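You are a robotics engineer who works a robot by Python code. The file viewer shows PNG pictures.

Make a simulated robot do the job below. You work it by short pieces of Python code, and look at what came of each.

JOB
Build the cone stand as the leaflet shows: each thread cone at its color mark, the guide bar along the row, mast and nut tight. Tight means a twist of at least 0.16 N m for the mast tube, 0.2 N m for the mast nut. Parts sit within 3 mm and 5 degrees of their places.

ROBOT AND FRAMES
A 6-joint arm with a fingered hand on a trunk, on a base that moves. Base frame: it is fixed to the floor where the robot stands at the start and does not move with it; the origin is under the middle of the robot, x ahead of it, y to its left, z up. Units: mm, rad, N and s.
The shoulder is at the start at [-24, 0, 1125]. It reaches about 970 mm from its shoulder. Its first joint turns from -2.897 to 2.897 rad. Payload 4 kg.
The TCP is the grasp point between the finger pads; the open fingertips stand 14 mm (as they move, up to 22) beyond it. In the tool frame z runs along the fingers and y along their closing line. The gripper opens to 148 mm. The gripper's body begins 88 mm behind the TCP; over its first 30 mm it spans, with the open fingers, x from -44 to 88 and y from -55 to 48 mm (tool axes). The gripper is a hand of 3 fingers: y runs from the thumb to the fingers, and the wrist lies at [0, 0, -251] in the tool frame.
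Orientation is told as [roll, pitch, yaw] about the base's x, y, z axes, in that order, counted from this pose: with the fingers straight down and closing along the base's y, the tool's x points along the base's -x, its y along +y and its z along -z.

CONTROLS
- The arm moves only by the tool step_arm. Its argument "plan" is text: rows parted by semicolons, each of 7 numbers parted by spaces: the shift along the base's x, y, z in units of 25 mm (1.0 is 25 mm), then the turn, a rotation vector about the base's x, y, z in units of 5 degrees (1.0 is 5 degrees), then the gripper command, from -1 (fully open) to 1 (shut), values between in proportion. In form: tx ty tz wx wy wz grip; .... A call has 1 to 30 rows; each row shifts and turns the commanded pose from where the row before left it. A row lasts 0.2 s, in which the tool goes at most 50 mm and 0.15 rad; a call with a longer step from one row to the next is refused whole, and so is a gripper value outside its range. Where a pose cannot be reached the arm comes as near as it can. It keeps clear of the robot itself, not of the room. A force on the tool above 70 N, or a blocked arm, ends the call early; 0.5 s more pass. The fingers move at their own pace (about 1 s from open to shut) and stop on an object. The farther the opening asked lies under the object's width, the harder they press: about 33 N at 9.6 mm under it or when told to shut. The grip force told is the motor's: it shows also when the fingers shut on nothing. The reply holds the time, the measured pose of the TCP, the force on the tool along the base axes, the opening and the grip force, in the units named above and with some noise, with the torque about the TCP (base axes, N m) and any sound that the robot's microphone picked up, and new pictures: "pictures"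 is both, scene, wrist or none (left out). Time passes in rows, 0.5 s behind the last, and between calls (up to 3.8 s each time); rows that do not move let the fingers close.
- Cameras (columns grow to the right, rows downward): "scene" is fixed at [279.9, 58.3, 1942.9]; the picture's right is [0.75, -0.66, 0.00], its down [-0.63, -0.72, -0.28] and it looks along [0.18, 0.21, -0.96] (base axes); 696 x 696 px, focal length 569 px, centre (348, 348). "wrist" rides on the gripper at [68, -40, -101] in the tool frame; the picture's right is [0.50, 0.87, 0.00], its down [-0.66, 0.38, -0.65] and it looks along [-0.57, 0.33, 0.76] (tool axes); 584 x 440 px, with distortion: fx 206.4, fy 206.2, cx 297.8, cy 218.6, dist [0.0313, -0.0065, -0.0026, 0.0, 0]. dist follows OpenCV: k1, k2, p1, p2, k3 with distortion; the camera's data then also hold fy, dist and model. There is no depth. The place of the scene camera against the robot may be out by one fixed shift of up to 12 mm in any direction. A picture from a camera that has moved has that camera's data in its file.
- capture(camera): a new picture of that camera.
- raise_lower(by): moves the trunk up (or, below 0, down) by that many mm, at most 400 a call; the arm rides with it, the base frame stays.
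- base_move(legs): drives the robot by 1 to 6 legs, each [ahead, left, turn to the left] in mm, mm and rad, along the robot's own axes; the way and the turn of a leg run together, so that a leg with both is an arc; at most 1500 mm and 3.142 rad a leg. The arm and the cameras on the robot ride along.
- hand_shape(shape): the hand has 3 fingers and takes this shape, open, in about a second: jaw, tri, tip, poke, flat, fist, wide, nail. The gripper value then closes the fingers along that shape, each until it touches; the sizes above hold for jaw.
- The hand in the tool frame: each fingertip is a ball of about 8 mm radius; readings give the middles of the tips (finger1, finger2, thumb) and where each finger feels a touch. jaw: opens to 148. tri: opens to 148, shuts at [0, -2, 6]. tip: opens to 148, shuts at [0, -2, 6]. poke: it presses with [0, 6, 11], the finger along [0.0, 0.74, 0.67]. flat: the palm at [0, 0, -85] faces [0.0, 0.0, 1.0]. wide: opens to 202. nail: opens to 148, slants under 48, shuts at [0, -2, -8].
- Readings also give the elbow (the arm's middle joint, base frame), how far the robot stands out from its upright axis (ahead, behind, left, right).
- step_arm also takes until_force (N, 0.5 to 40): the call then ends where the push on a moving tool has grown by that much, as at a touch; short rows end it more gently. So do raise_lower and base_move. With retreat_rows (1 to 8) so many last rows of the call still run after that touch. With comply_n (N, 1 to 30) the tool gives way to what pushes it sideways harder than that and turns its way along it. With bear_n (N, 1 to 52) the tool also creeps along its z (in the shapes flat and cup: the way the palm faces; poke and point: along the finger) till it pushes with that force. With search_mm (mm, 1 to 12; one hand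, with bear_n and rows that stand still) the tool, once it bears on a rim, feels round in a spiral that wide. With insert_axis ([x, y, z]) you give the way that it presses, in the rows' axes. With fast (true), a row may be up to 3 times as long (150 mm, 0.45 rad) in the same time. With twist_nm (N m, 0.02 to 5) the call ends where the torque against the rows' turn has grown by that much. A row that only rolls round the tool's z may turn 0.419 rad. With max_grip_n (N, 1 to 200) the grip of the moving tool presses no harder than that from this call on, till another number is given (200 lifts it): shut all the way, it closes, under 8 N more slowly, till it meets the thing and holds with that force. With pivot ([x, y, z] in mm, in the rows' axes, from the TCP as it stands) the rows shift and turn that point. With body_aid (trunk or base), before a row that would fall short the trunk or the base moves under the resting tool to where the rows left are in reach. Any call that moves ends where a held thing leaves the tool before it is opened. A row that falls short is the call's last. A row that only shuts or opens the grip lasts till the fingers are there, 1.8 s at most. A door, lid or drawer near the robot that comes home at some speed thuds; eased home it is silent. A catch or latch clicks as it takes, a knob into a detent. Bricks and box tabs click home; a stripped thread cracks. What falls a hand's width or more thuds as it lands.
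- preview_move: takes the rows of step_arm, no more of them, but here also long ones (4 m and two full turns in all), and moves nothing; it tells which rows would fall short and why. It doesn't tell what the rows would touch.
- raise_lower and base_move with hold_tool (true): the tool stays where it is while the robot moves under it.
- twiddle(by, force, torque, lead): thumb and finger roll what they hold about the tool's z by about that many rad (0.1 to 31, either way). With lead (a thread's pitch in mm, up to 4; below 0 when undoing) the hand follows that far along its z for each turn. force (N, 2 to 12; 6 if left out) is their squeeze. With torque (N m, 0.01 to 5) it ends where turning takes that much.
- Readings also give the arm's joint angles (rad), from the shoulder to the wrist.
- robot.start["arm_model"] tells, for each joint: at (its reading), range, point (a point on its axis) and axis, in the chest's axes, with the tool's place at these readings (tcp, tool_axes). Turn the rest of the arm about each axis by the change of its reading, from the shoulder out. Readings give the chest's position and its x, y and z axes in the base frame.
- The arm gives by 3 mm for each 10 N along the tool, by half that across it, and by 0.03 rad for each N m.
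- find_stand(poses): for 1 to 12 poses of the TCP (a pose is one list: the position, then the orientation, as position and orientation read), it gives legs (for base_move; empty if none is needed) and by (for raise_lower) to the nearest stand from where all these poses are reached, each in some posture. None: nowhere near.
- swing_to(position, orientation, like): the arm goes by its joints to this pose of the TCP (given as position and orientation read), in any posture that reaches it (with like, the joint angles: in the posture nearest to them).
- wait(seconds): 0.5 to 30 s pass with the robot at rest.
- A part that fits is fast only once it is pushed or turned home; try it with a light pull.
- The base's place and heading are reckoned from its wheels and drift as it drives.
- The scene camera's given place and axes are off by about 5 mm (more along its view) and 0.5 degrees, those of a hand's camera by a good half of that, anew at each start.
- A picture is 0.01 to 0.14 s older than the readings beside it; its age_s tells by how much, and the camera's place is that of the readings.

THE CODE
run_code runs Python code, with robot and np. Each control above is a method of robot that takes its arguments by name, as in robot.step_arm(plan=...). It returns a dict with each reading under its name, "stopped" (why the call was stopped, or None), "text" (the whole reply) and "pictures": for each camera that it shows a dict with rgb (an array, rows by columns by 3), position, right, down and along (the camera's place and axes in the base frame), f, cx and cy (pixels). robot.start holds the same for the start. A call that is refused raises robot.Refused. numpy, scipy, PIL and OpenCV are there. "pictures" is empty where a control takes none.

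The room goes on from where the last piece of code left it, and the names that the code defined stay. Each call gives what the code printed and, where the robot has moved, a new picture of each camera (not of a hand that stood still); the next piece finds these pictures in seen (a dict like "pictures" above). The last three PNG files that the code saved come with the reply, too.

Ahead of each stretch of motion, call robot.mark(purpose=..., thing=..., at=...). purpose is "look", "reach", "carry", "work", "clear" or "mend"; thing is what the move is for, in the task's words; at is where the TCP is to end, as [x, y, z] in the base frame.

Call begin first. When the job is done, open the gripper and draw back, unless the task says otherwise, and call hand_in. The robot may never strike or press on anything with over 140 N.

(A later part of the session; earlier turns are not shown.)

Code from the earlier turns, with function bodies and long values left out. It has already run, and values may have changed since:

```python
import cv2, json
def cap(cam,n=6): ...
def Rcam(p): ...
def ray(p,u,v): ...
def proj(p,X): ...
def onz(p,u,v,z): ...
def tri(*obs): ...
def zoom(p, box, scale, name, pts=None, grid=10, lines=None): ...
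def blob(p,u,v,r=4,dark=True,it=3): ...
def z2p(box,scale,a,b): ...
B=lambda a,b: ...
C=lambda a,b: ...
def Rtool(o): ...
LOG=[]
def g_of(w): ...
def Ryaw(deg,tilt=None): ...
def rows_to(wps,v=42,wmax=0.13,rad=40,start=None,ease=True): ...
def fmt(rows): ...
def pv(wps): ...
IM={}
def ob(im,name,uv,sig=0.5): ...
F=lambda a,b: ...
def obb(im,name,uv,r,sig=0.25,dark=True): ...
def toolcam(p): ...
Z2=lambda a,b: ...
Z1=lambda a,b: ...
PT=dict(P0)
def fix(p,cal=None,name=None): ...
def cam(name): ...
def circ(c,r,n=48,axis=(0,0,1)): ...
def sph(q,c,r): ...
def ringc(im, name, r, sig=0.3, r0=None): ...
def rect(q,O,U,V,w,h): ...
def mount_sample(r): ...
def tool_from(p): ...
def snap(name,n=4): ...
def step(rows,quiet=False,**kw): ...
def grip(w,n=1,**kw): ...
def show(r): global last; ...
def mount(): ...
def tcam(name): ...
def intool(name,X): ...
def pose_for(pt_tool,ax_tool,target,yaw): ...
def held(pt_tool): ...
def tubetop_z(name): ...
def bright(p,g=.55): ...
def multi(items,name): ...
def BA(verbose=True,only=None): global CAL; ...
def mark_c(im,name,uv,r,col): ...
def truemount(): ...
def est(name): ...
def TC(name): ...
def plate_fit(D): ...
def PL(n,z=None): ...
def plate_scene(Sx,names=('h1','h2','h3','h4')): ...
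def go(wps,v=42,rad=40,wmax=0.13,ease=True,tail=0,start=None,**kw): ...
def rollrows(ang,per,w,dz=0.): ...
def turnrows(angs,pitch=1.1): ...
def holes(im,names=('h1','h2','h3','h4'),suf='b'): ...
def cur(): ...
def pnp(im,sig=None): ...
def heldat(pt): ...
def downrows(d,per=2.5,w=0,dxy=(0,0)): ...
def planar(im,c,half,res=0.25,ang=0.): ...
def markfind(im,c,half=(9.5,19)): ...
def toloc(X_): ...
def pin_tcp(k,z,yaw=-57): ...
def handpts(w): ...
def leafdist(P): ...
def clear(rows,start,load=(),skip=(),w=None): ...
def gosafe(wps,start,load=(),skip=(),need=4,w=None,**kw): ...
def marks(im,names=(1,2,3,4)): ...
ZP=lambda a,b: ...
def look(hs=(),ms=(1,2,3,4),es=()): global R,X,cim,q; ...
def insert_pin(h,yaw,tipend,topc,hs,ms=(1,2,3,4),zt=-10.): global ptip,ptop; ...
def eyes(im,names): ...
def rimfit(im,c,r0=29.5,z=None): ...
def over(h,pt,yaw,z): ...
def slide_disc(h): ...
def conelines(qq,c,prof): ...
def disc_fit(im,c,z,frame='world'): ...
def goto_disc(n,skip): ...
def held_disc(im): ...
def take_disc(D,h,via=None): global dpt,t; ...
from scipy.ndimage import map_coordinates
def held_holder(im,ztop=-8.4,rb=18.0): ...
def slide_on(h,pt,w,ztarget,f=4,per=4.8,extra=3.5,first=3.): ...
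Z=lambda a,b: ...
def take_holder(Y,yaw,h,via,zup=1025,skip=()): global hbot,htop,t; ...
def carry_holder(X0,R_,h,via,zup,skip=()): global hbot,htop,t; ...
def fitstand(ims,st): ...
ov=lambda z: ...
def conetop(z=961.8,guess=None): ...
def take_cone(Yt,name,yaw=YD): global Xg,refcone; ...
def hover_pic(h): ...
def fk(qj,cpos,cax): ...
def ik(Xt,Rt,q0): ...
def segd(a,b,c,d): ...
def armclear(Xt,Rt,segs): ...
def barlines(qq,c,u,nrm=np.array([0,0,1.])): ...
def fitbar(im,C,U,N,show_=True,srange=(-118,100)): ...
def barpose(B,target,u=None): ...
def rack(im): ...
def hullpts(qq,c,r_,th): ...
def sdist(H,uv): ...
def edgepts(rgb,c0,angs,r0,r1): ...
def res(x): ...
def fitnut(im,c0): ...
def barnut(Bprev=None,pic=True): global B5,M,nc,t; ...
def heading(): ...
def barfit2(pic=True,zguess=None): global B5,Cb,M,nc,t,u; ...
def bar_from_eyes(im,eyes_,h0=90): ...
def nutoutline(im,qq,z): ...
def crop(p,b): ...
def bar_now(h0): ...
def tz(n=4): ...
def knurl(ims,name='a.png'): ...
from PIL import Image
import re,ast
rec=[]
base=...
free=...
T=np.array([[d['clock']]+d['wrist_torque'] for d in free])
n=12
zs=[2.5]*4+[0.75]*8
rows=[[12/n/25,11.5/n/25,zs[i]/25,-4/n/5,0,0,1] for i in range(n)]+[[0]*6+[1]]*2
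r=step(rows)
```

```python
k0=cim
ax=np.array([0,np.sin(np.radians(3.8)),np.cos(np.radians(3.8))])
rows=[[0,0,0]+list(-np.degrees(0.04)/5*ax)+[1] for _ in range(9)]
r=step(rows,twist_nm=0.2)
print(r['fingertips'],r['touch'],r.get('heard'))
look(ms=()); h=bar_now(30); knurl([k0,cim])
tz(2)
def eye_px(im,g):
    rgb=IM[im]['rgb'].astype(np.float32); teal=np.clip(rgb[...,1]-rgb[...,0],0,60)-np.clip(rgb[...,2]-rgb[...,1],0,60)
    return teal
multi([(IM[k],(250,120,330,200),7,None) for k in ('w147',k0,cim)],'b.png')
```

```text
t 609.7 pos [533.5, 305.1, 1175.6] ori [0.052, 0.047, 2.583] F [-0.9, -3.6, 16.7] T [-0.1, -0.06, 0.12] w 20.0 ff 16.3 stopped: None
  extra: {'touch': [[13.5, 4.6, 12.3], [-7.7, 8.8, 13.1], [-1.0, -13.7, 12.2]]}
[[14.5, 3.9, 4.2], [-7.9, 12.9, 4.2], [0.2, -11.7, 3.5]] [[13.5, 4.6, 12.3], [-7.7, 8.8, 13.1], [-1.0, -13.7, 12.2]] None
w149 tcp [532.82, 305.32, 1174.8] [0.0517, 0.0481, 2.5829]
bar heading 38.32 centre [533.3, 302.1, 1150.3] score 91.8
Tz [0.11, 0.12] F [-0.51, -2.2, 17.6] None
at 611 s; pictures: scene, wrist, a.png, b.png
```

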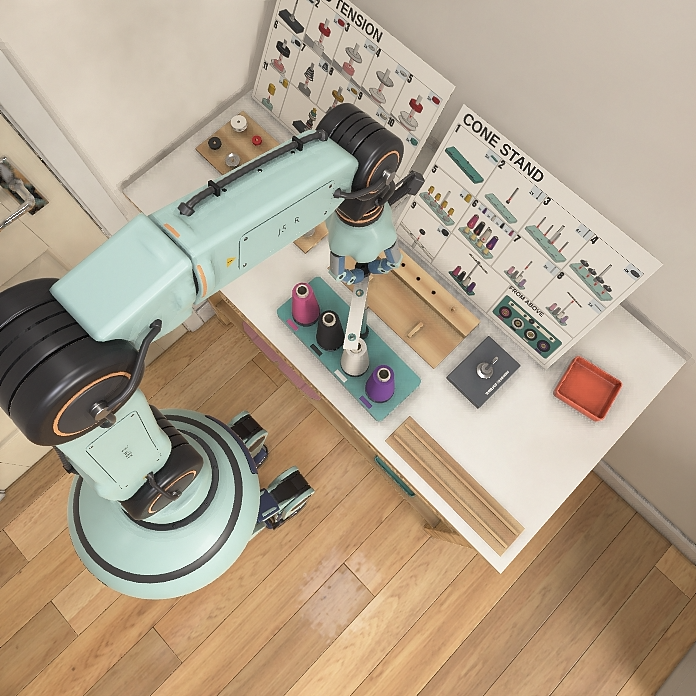

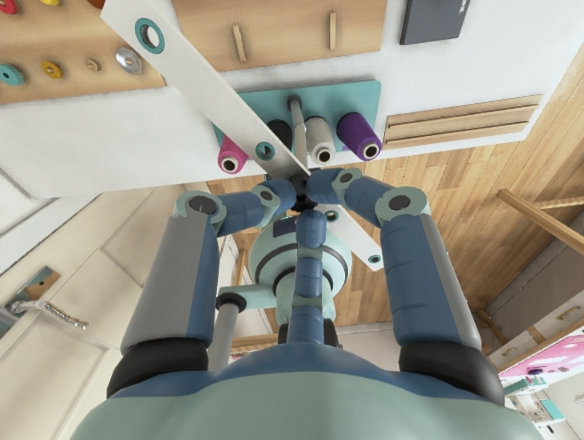

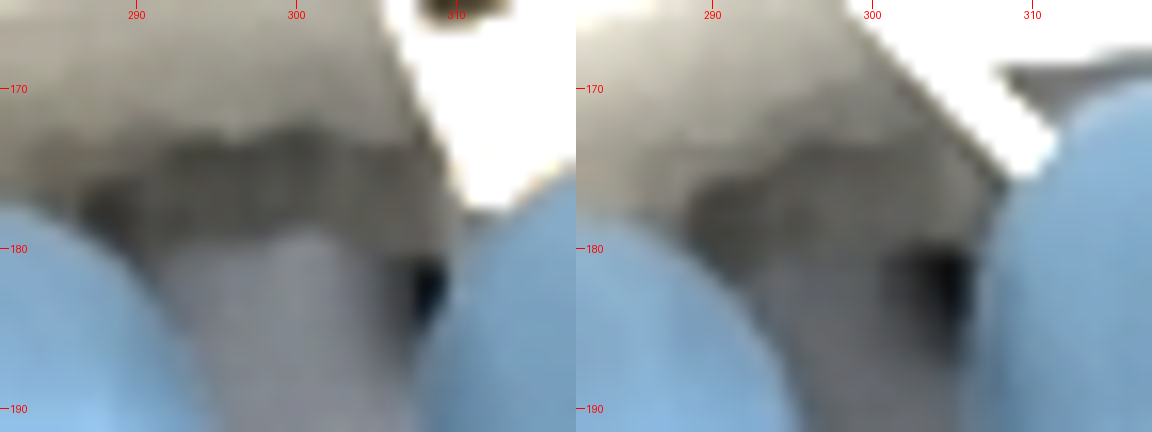

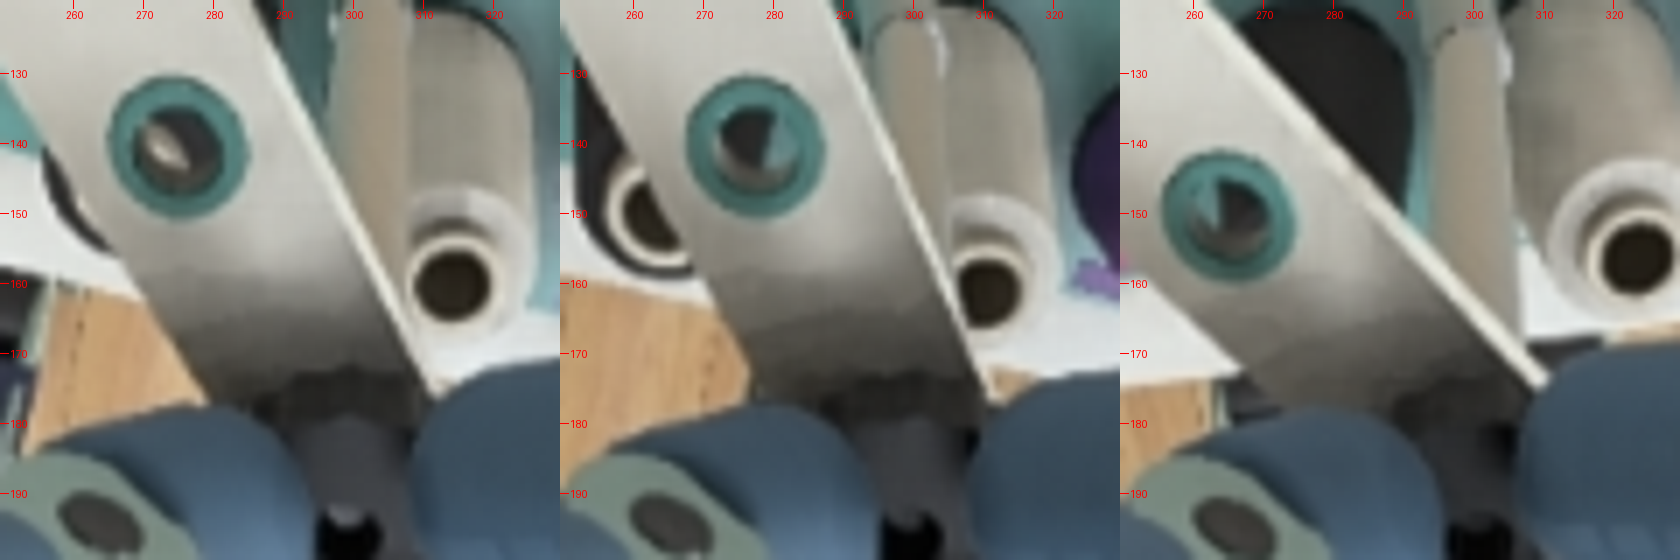

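```python
print(list(IM.keys())[-30:])
ks=['w%d'%i for i in range(130,139)]
tiles=[]
for k in ks:
    p=IM[k]['rgb'].astype(float)
    c=np.clip(255*(p[150:230,260:340]/255)**0.6,0,255).astype(np.uint8)
    t=cv2.resize(c,(480,480),interpolation=cv2.INTER_CUBIC); cv2.putText(t,k,(5,25),0,.8,(255,0,0),2); tiles.append(t)
Image.fromarray(np.vstack([np.hstack(tiles[i:i+3]) for i in (0,3,6)])).save('a.png')
ks=['w%d'%i for i in range(141,150)]
tiles=[]
for k in ks:
    p=IM[k]['rgb'].astype(float)
    c=np.clip(255*(p[163:213,275:325]/160)**0.7,0,255).astype(np.uint8)
    t=cv2.resize(c,(480,480),interpolation=cv2.INTER_CUBIC); cv2.putText(t,k,(5,25),0,.8,(255,0,0),2); tiles.append(t)
Image.fromarray(np.vstack([np.hstack(tiles[i:i+3]) for i in (0,3,6)])).save('b.png')
```

```text
['w120', 'w121', 'w122', 'w123', 'w124', 'w125', 'w126', 'w127', 'w128', 'w129', 'w130', 'w131', 'w132', 'w133', 'w134', 'w135', 'w136', 'w137', 'w138', 'w139', 'w140', 'w141', 'w142', 'w143', 'w144', 'w145', 'w146', 'w147', 'w148', 'w149']
at 611 s; pictures: a.png, b.png
```

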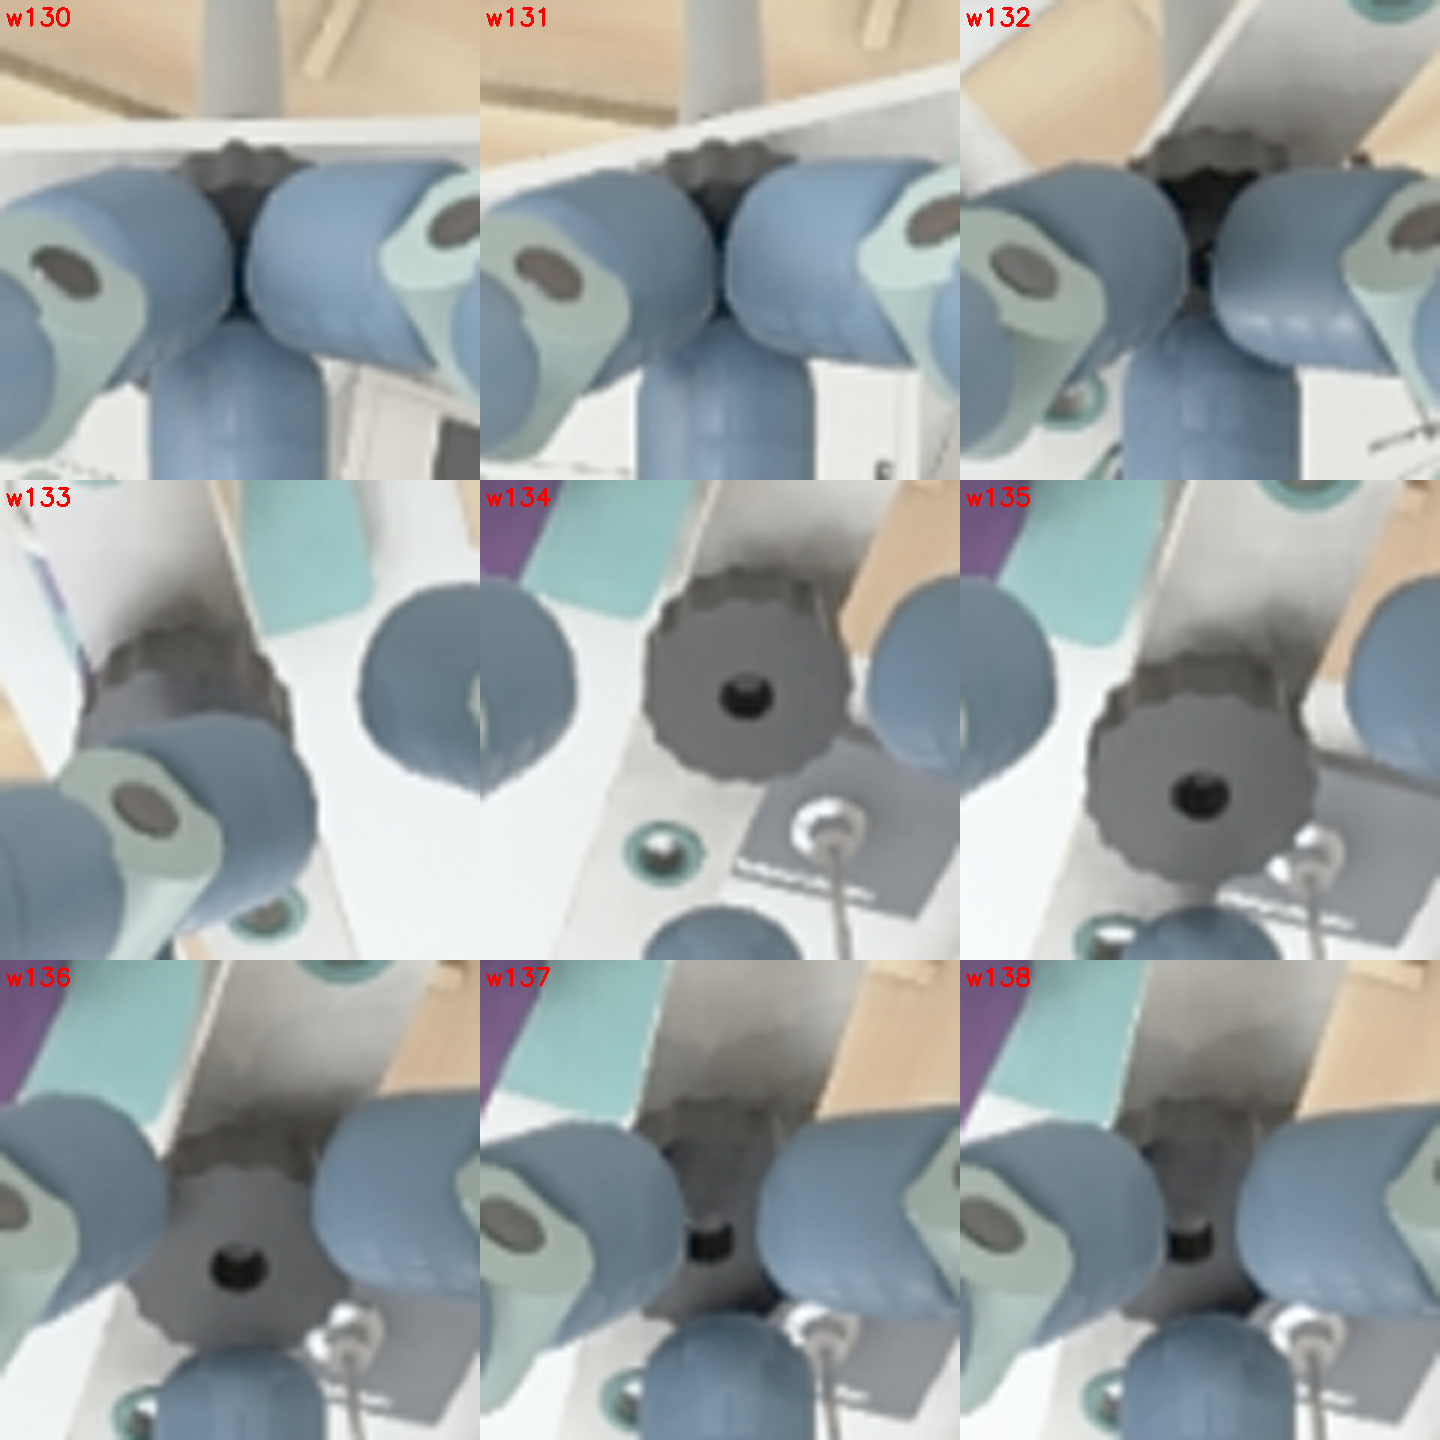

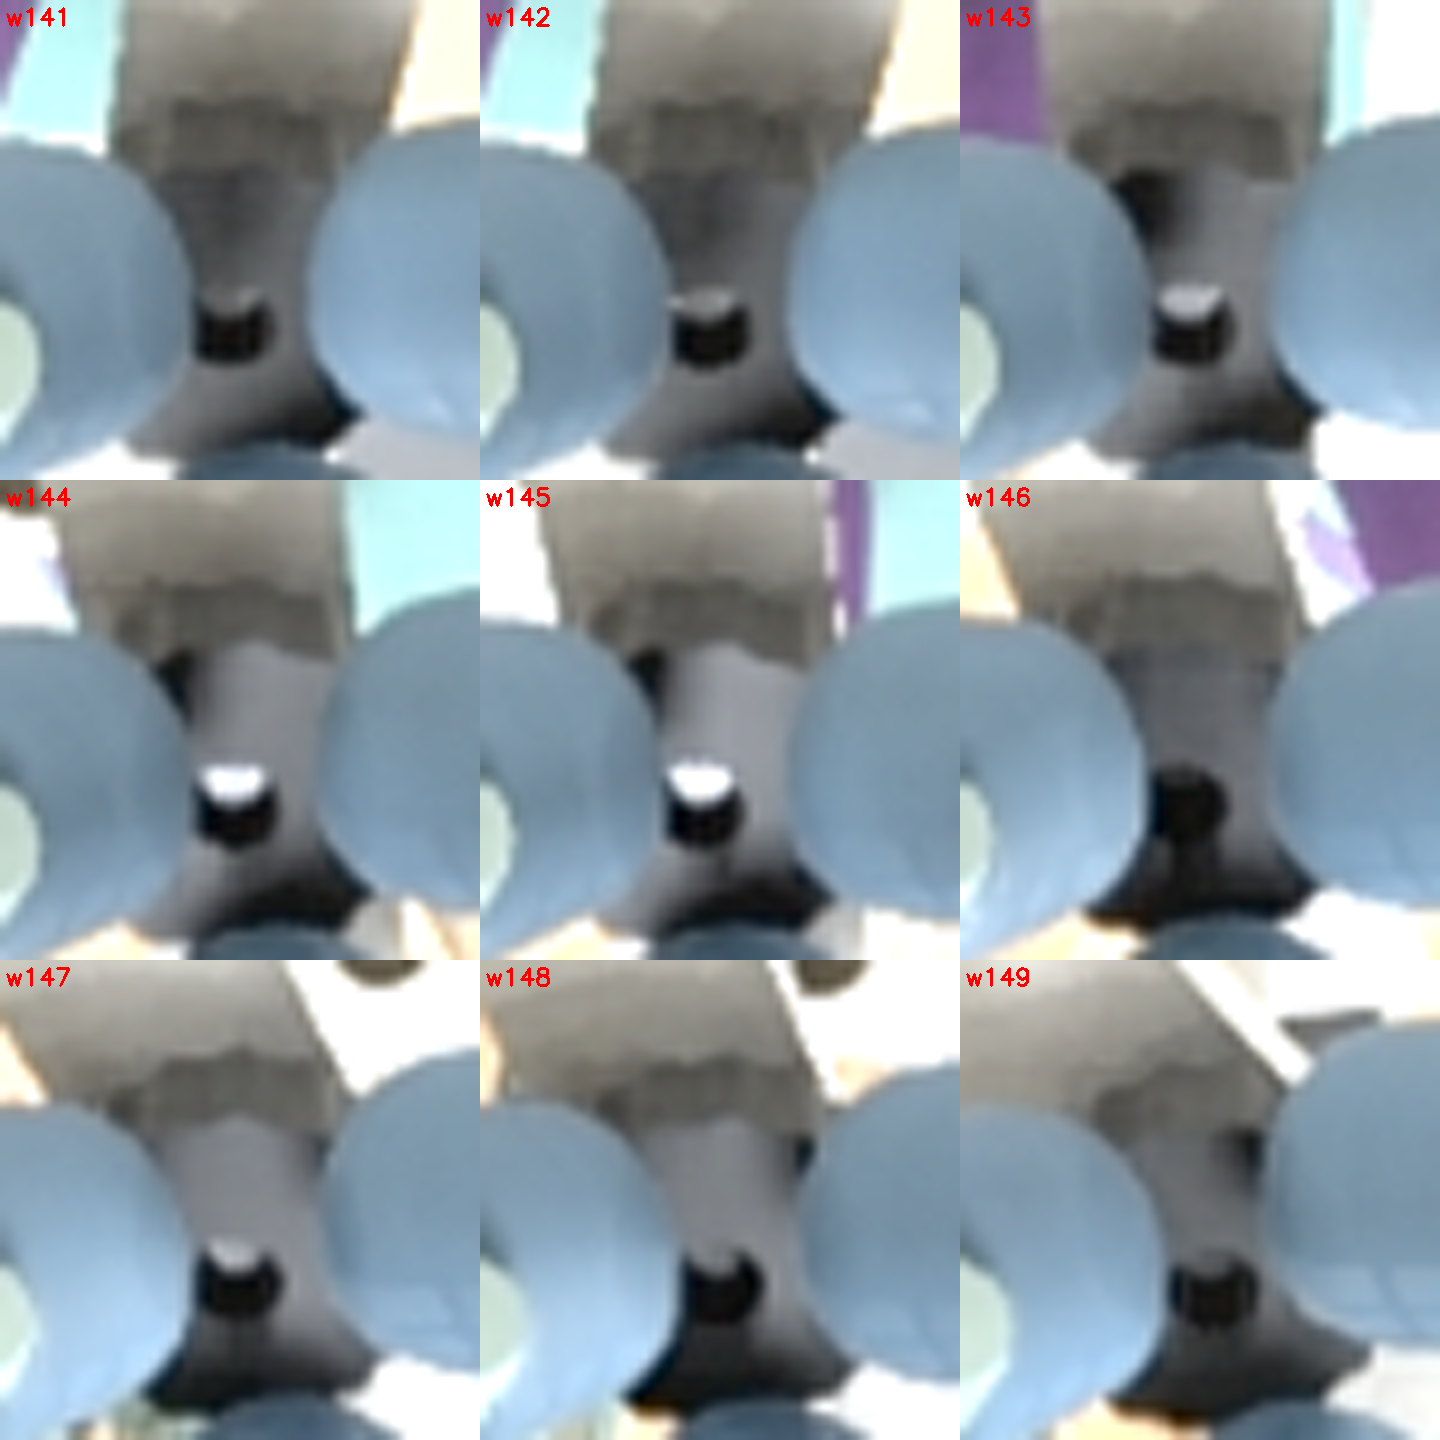

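```python
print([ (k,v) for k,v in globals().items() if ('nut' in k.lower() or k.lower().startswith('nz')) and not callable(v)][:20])
print({k:np.round(v,1).tolist() for k,v in PT.items()})
for k in list(IM.keys()):
    if k.startswith('w') and k[1:].isdigit() and int(k[1:])>=95:
        try: print(k,np.round(IM[k]['position']).tolist(),end='; ')
        except Exception as e: print(k,e)
print([k for k in IM if not (k.startswith('w') and k[1:].isdigit())])
```

```text
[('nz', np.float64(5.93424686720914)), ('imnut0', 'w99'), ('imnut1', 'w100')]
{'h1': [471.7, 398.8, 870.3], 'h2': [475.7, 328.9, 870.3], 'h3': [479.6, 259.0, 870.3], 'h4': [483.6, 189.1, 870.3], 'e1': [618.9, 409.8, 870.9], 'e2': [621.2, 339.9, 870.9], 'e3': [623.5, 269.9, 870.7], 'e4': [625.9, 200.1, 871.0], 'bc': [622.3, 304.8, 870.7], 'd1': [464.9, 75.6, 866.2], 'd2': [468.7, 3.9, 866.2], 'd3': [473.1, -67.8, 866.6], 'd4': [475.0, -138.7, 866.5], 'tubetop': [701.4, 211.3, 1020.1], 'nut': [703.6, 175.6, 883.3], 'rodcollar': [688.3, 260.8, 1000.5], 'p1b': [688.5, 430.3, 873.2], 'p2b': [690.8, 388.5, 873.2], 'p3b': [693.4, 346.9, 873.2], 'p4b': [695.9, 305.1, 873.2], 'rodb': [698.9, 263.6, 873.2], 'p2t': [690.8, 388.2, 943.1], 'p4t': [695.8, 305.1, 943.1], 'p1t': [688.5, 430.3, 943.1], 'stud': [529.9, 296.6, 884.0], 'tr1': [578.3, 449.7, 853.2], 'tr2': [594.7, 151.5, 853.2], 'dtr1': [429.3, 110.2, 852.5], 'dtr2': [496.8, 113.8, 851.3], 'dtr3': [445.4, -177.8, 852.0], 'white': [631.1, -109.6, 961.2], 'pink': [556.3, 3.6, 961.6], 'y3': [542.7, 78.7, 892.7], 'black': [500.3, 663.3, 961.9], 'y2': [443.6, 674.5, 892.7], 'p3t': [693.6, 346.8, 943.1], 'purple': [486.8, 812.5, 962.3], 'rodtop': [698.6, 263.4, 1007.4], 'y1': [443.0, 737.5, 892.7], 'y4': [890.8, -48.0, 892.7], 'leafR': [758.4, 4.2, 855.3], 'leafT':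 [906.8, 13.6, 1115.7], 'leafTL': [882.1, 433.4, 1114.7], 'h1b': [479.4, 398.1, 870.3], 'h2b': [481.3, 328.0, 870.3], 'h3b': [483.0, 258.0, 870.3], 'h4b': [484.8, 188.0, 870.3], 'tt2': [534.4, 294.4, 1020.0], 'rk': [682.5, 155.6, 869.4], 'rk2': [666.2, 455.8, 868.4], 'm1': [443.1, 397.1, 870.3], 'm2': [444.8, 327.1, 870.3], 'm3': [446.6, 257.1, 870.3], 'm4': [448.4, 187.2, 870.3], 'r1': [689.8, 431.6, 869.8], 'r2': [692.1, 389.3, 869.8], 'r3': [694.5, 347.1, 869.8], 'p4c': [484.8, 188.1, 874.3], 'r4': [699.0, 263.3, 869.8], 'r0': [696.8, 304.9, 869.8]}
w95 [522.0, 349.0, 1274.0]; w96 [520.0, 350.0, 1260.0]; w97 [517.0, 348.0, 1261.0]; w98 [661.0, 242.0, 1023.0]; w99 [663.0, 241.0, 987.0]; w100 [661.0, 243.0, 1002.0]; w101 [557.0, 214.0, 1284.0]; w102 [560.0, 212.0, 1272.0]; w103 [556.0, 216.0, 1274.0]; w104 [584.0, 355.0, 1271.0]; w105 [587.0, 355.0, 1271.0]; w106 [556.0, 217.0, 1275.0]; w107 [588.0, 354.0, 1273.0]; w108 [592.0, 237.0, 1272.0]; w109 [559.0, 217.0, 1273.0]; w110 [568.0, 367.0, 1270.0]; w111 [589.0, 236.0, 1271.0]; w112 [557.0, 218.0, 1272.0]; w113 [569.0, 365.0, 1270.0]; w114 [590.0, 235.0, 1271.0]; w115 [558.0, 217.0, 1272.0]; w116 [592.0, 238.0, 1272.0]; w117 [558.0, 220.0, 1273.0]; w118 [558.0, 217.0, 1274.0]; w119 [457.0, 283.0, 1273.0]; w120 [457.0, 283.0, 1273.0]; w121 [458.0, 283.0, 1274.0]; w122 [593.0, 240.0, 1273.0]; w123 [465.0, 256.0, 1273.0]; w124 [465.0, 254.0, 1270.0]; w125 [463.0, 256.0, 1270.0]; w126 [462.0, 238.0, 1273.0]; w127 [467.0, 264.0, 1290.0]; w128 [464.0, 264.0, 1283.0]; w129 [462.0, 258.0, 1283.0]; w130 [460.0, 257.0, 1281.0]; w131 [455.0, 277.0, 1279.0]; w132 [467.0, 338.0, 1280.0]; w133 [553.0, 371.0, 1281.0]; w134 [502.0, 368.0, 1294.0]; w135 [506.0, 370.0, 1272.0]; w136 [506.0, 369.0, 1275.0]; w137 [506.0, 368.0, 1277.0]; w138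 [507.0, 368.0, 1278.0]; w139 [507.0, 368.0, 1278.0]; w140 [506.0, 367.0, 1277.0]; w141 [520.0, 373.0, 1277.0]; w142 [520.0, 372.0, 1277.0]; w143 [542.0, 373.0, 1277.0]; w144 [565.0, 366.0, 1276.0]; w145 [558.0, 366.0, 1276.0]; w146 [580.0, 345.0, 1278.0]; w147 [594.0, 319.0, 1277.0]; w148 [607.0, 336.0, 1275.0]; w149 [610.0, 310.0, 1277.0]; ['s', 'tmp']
at 611 s; pictures: none, as the robot has not moved
```

```python
ks=['w96','w97','w98','w99','w100','w101','w102','w103','w127']
tiles=[]
for k in ks:
    p=IM[k]['rgb'].astype(float)
    c=np.clip(255*(p[130:230,250:350]/255)**0.6,0,255).astype(np.uint8)
    t=cv2.resize(c,(500,500),interpolation=cv2.INTER_CUBIC); cv2.putText(t,k,(5,25),0,.8,(255,0,0),2); tiles.append(t)
Image.fromarray(np.vstack([np.hstack(tiles[i:i+3]) for i in (0,3,6)])).save('a.png')
for d in rec:
    if 405<d['clock']<447:
        print(d['clock'],d['position'],d['orientation'][2],'F',d['force'],'T',d['wrist_torque'][2],'w',d['grip_width'],d['finger_force'],d.get('touch'),{k:str(v)[:40] for k,v in d.items() if k not in base and 'allow' not in k})
```

```text
407.2 [534.5, 291.3, 1099.9] -0.497 F [-0.9, 1.0, -2.6] T 0.04 w 7.8 22.4 [[6.6, 2.8, 4.8], [-3.4, 4.0, 5.7], [0.7, -4.6, 5.5]] {'stopped in row 11': 'the force on the tool changed by as much'}
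409.3 [534.9, 290.1, 1094.7] -0.498 F [0.0, 0.4, 10.2] T -0.01 w 7.9 22.2 [[7.1, 4.4, 4.7], [-3.8, 4.0, 5.0], [1.9, -4.1, 5.2]] {'heard': 'snap'}
410.6 [535.6, 291.1, 1092.7] -0.498 F [-0.1, -0.3, 0.3] T 0.0 w 53.9 0.1 None {}
415.0 [630.1, 295.1, 910.0] -1.532 F [0.7, 0.0, 0.7] T 0.02 w 51.1 0.0 None {}
416.4 [630.9, 296.2, 872.6] -1.533 F [0.3, 0.3, 0.1] T 0.0 w 48.7 0.0 None {}
417.7 [630.8, 296.2, 872.7] -1.533 F [0.4, 0.2, 0.5] T 0.0 w 25.1 16.0 [[5.2, 6.1, 1.7], [-5.3, 3.9, 1.8], [-0.4, -15.5, 5.0]] {'mean force': '[0.1, 0.13, 0.31]'}
421.2 [540.6, 281.1, 1171.2] -1.563 F [-0.6, 1.3, -0.7] T -0.02 w 24.7 15.6 [[4.9, 5.5, 2.5], [-4.6, 5.1, 2.2], [-0.4, -16.4, 5.1]] {}
422.9 [543.1, 283.9, 1166.1] -1.562 F [0.4, 0.6, 1.5] T 0.0 w 25.1 16.0 [[4.5, 4.9, 1.1], [-4.4, 5.5, 2.6], [0.0, -16.3, 4.4]] {'stopped in row 6': 'the force on the tool changed by as much'}
425.7 [541.8, 283.6, 1150.6] -1.562 F [0.7, -0.1, 0.4] T -0.01 w 25.1 16.0 [[3.8, 5.0, 0.3], [-4.7, 5.0, 1.1], [0.1, -15.8, 4.5]] {'stopped in row 12': 'the force on the tool changed by as much'}
426.4 [541.5, 283.8, 1150.7] -1.529 F [0.0, -0.4, 0.0] T 0.02 w 25.1 16.1 [[4.3, 4.9, 1.0], [-5.5, 4.5, 0.8], [-0.2, -15.7, 4.8]] {}
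427.6 [541.6, 283.8, 1150.7] -1.529 F [-0.5, -1.0, 0.3] T -0.01 w 49.8 0.1 None {'mean force': '[-0.29, 0.11, -0.11]'}
431.2 [703.1, 174.5, 920.6] -1.538 F [-0.6, -0.7, 0.1] T 0.06 w 44.9 0.0 None {}
432.5 [704.4, 175.8, 884.6] -1.549 F [0.2, 0.3, 1.0] T -0.01 w 38.5 0.1 [[23.5, 14.1, 15.7], -, -] {}
433.8 [705.5, 173.2, 884.0] -1.551 F [1.3, -4.4, 0.0] T -0.03 w 18.0 11.7 [[9.4, 6.5, 4.9], [-15.9, 10.6, 10.9], [-1.2, -9.0, 4.9]] {'mean force': '[0.94, -2.27, 1.33]'}
435.3 [704.2, 175.6, 900.6] -1.549 F [0.4, -0.6, 0.0] T 0.01 w 17.6 8.5 [[9.2, 7.0, 6.6], [-13.1, 9.3, 7.6], [-1.2, -9.0, 4.4]] {}
440.8 [536.1, 291.5, 1183.2] 1.328 F [-0.2, -1.1, -0.3] T 0.01 w 18.2 9.2 [[9.8, 6.9, 4.8], [-13.0, 8.0, 7.0], [-0.4, -8.5, 4.4]] {}
443.2 [537.9, 290.7, 1170.7] 1.328 F [-0.7, 0.0, 0.2] T 0.03 w 18.4 9.5 [[9.6, 8.1, 4.9], [-13.4, 7.6, 6.5], [-0.3, -9.3, 4.2]] {}
444.3 [537.9, 290.6, 1170.7] 1.328 F [0.1, -1.0, -0.5] T -0.01 w 41.1 0.1 None {'mean force': '[-0.21, -0.03, 0.29]'}
444.9 [535.8, 293.1, 1173.4] 1.328 F [-0.1, 0.0, 0.4] T 0.02 w 40.3 0.0 None {}
446.5 [534.4, 294.4, 1169.4] 1.322 F [-0.3, 0.1, -0.3] T 0.0 w 24.3 12.3 [[11.7, 6.5, 4.9], [-10.4, 7.5, 5.4], [-0.5, -13.2, 4.9]] {}
at 611 s; pictures: a.png
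```

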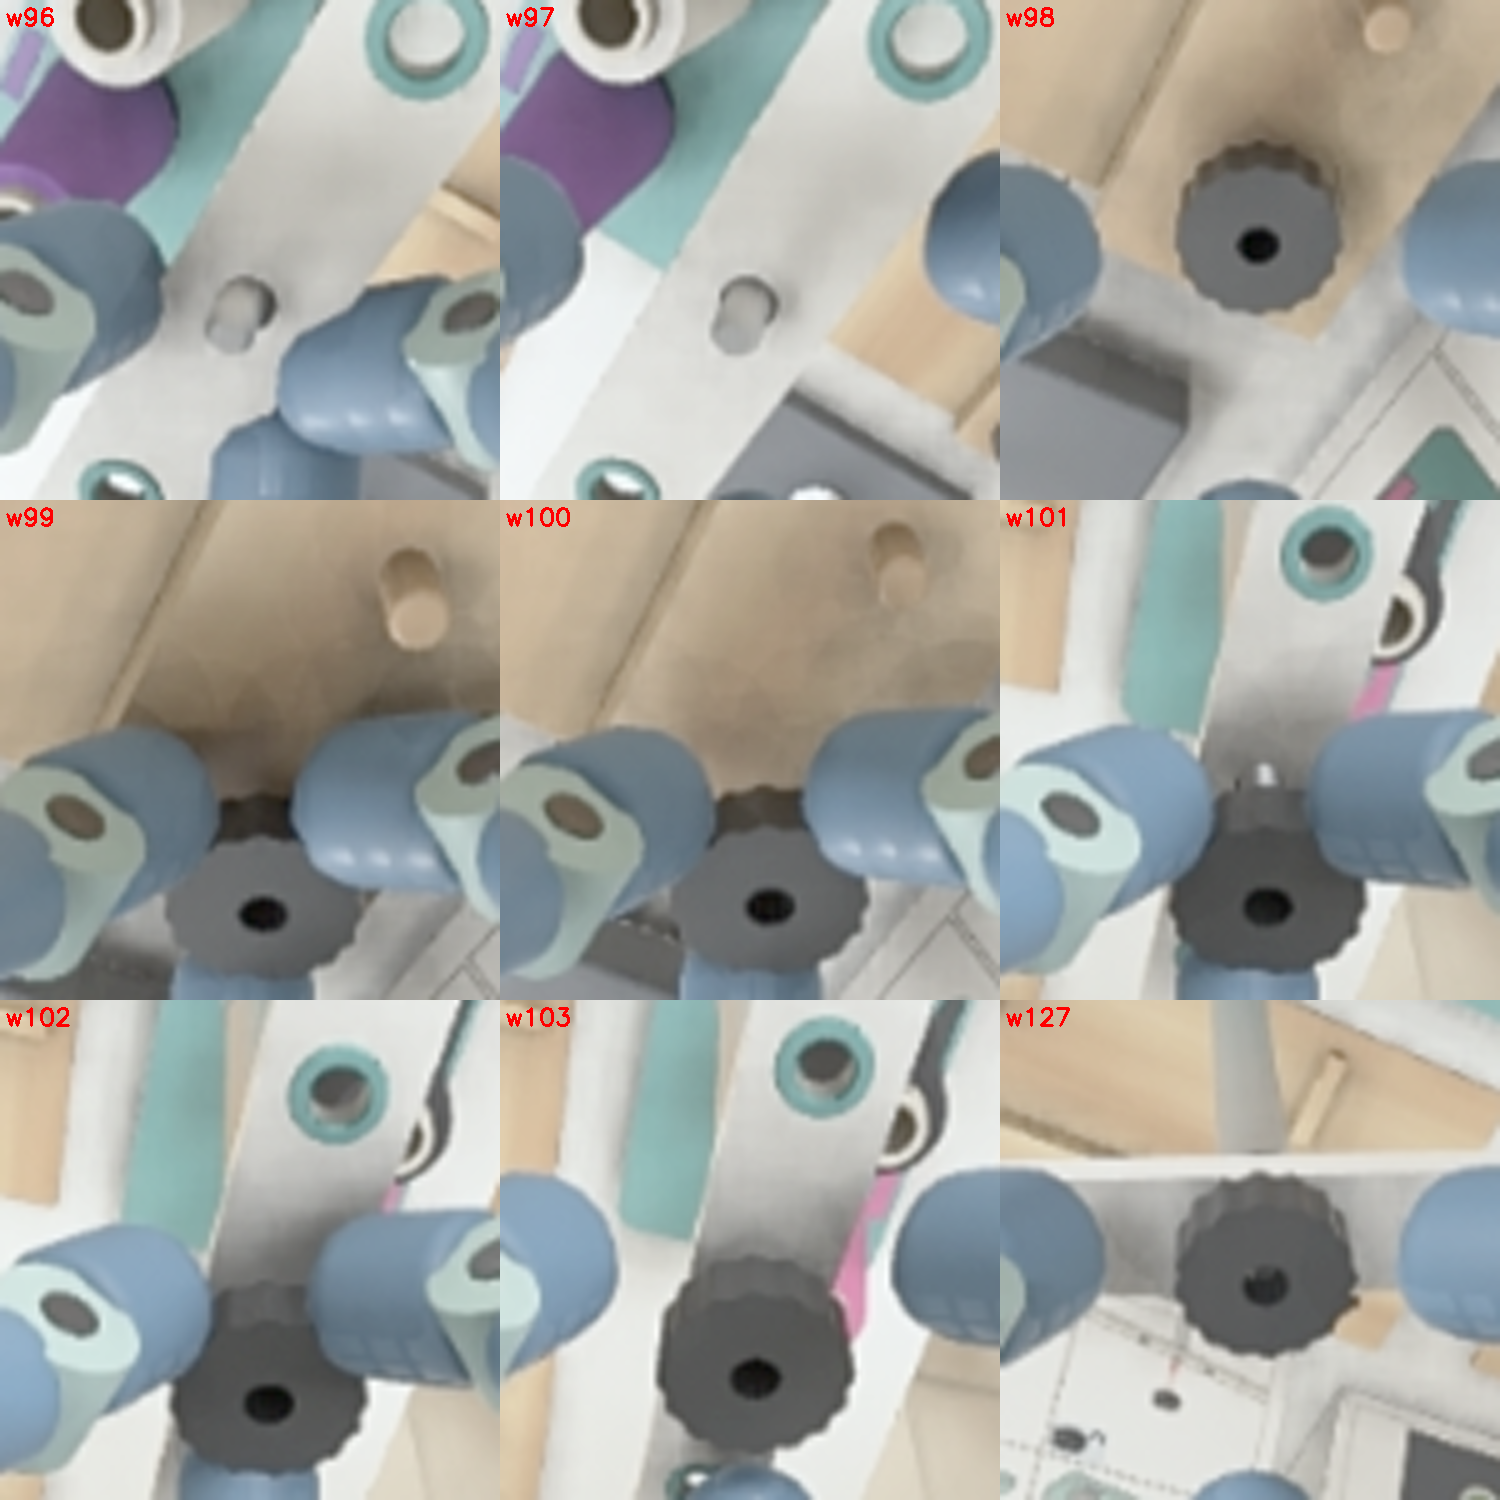

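```python
robot.mark(purpose='work',thing='mast nut',at=[533.5,305.5,1173])
rows=[[0,0,0]+list(np.degrees(0.05)/5*ax)+[1] for _ in range(3)]
rows+=[list(-ax*2/25)+[0,0,0,1] for _ in range(4)]+[[0]*6+[1]]*2
r=step(rows)
print(r['fingertips'],r['touch'],r.get('mean force'),r.get('heard'))
look(ms=()); h=bar_now(38)
```

```text
t 612.6 pos [533.6, 304.9, 1175.4] ori [0.058, 0.042, 2.731] F [-0.9, -2.3, 37.1] T [-0.09, -0.06, 0.02] w 20.5 ff 16.0 stopped: None
  extra: {'mean force': [0.42, -2.47, 37.77], 'touch': [[11.3, 6.1, 12.8], [-9.9, 8.7, 11.7], [-0.8, -12.8, 10.6]]}
[[13.9, 6.3, 4.3], [-10.0, 13.0, 4.4], [0.2, -11.7, 3.5]] [[11.3, 6.1, 12.8], [-9.9, 8.7, 11.7], [-0.8, -12.8, 10.6]] [0.42, -2.47, 37.77] None
w150 tcp [532.82, 304.66, 1175.35] [0.0575, 0.0437, 2.73]
bar heading 39.94 centre [535.0, 302.8, 1156.1] score 56.6
at 613 s; pictures: scene, wrist
```

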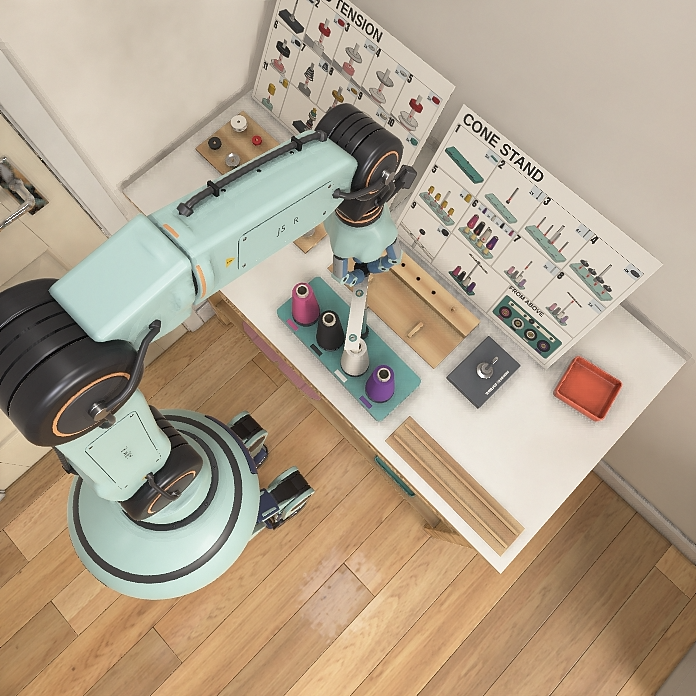

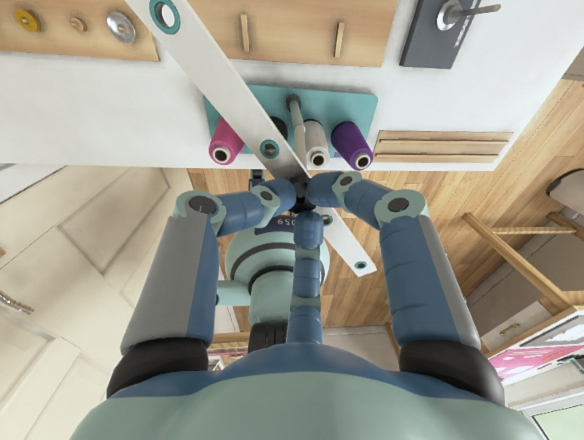

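```python
k0=cim
rows=[list(-ax*1.7/25+np.array([0,0.6/25,0]))+[0,0,0,1] for _ in range(3)]
rows+=[[0,0,0]+list(-np.degrees(0.04)/5*ax)+[1] for _ in range(9)]
r=step(rows,twist_nm=0.31,pivot=[-0.7,-2.4,0])
print(r['fingertips'],r['touch'],r.get('heard'))
look(ms=()); h=bar_now(30); knurl([k0,cim])
tz(2)
multi([(IM[k],(250,130,330,210),7,None) for k in (k0,cim)],'b.png')
```

```text
t 615.7 pos [536.0, 307.0, 1173.8] ori [0.041, 0.07, 2.381] F [-0.7, -1.9, 47.5] T [-0.24, -0.29, 0.29] w 22.5 ff 16.0 stopped: None
  extra: {'touch': [[14.2, 4.8, 10.9], [-6.2, 11.3, 11.8], [2.3, -11.3, 10.7]]}
[[16.7, 4.6, 3.2], [-5.6, 16.0, 3.1], [0.2, -10.6, 1.7]] [[14.2, 4.8, 10.9], [-6.2, 11.3, 11.8], [2.3, -11.3, 10.7]] None
w151 tcp [534.23, 305.67, 1175.07] [0.0411, 0.07, 2.3808]
bar heading 35.82 centre [533.9, 301.4, 1151.2] score 81.4
Tz [0.27, 0.28] F [-0.09, -1.81, 46.19] None
at 617 s; pictures: scene, wrist, a.png, b.png
```

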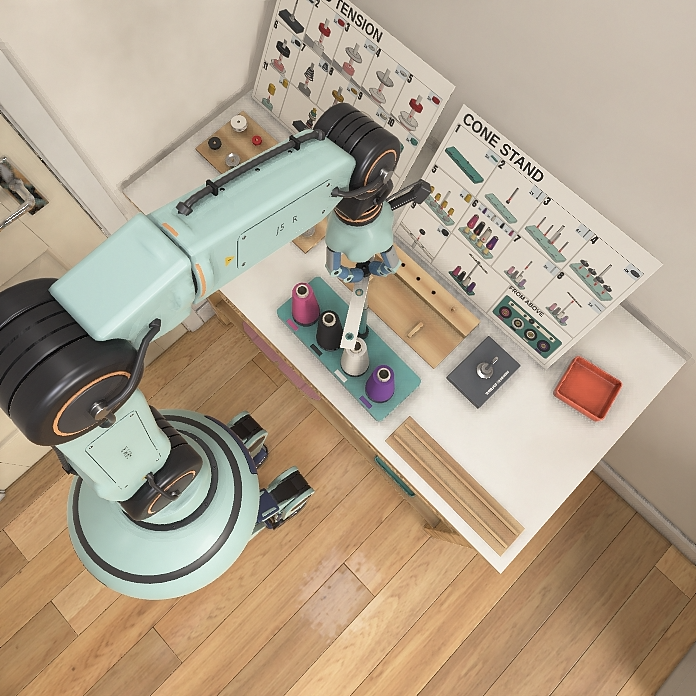

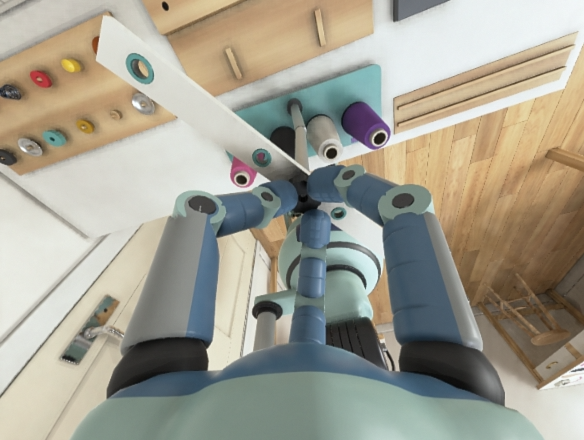

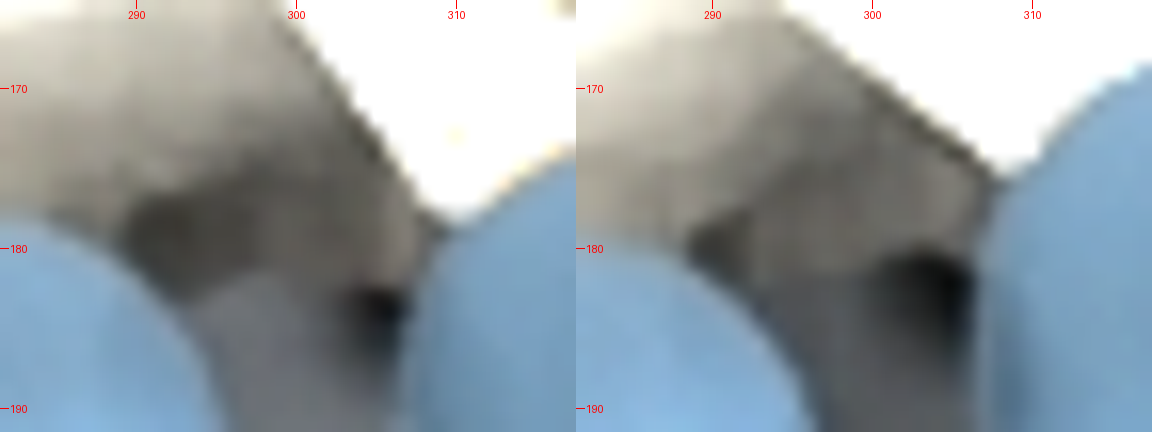

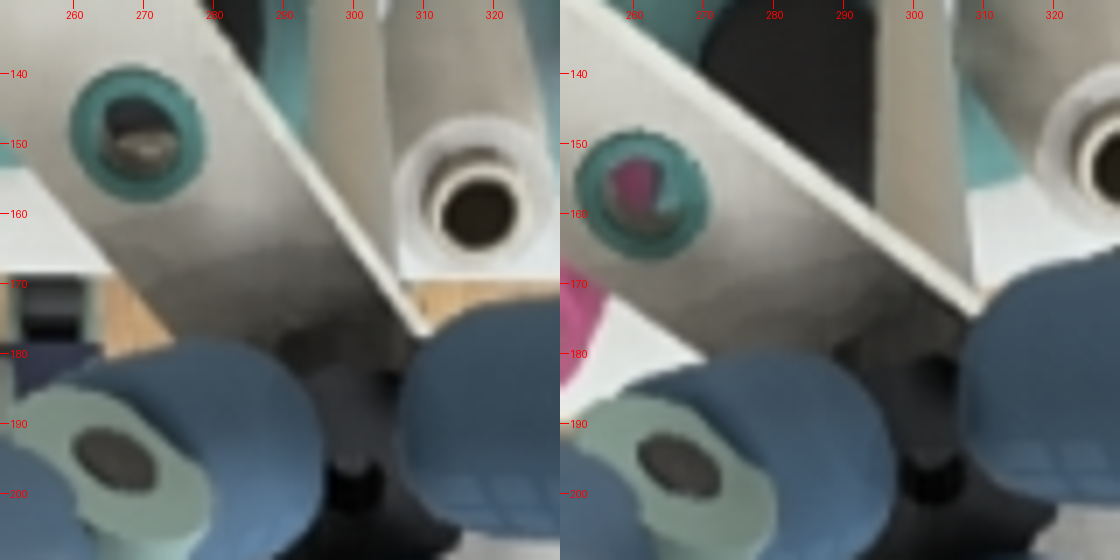

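```python
robot.mark(purpose='reach',thing='mast nut',at=[534.4,294.4,1175.5])
rows=[list(ax*2/25)+list(np.degrees(0.05)/5*ax)+[1] for _ in range(3)]
rows+=[[0,-0.85/25,1.55/25,0.5/5,0,0,1] for _ in range(8)]
rows+=[[0]*6+[g_of(36)]]
r=step(rows)
print(r['fingertips'],r.get('touch'),r.get('heard'))
look(ms=()); h=bar_now(38)
t=TC(cim)
multi([(IM[cim],(250,150,350,240),9,None)],'b.png')
```

```text
t 620.1 pos [534.8, 300.5, 1172.4] ori [0.001, -0.002, 2.517] F [0.4, 0.1, 0.1] T [0.0, -0.02, 0.01] w 36.6 ff 0.1 stopped: None
[[22.5, 13.4, 6.2], [-23.6, 13.3, 5.3], [-0.2, -25.7, 5.7]] None None
w152 tcp [535.42, 300.18, 1174.82] [-0.0014, -0.0011, 2.5152]
bar heading 35.8 centre [535.1, 298.0, 1152.3] score 104.6
at 620 s; pictures: scene, wrist, b.png
```

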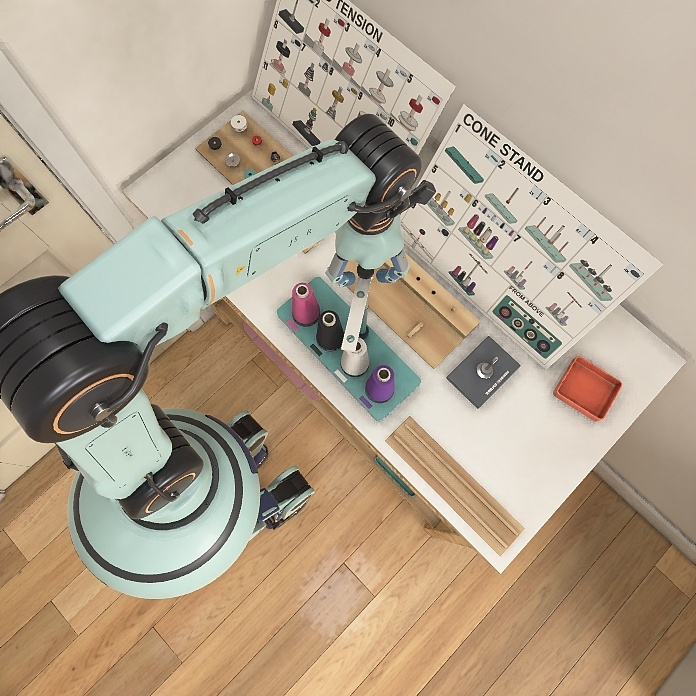

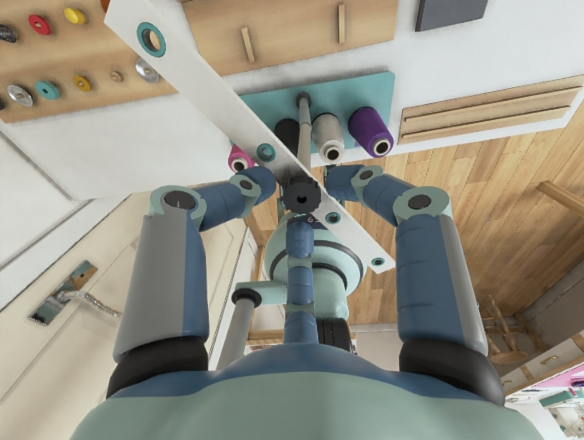

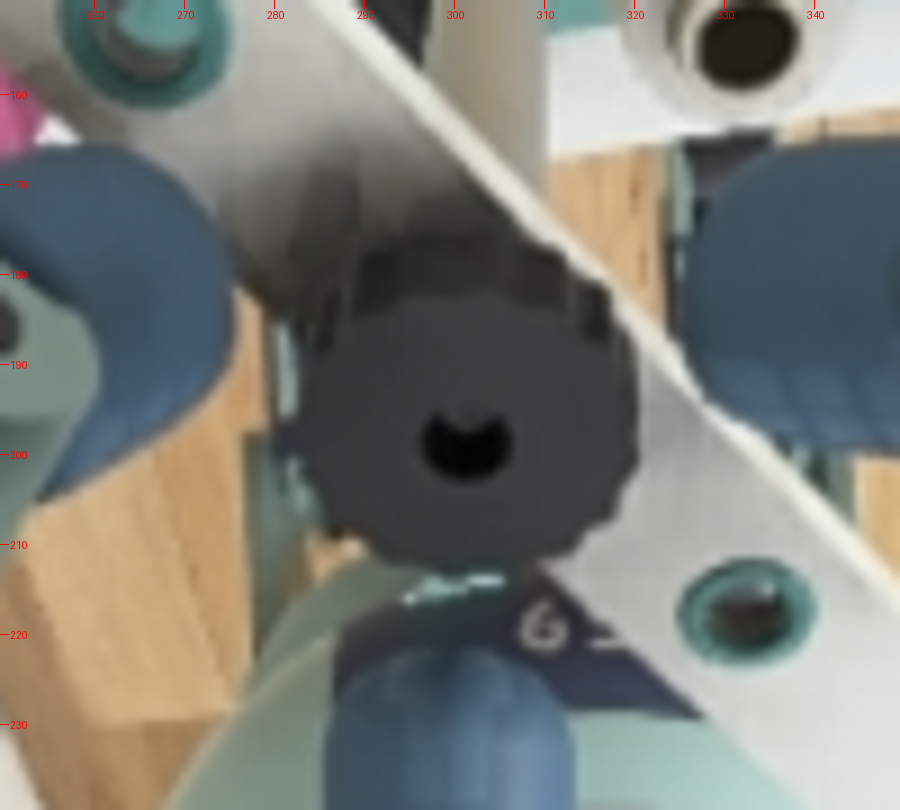

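```python
def plan_view(im,z,c,half=16,s=16,avg=None):
    t=TC(im); g=np.arange(-half,half,1/s); xx,yy=np.meshgrid(g,g)
    P=np.c_[xx.ravel()+c[0],yy.ravel()+c[1],np.full(xx.size,z)]
    uv=proj(t,P); rgb=(IM[im]['rgb'] if avg is None else avg).astype(np.float32)
    return np.stack([map_coordinates(rgb[...,k],[uv[:,1],uv[:,0]],order=3).reshape(xx.shape) for k in range(3)],-1)
def nut_c(im,z,uv): return onz(TC(im),*uv,z)
tiles=[]
for im,z,uv in (('w135',4.3,(300,202.3)),('w152',8.5,(301.2,198.3))):
    c=nut_c(im,z,uv); print(im,c.round(2).tolist())
    v=plan_view(im,z,c); v=np.clip(255*(np.clip(v,0,255)/255)**.6,0,255).astype(np.uint8).copy()
    for rr in (3,11,12): cv2.circle(v,(256,256),int(rr*16),(255,0,0),1)
    tiles.append(v)
Image.fromarray(np.hstack(tiles)).save('a.png')
```

```text
w135 [1.51, -0.77, 4.3]
w152 [2.03, -0.14, 8.5]
at 620 s; pictures: a.png
```

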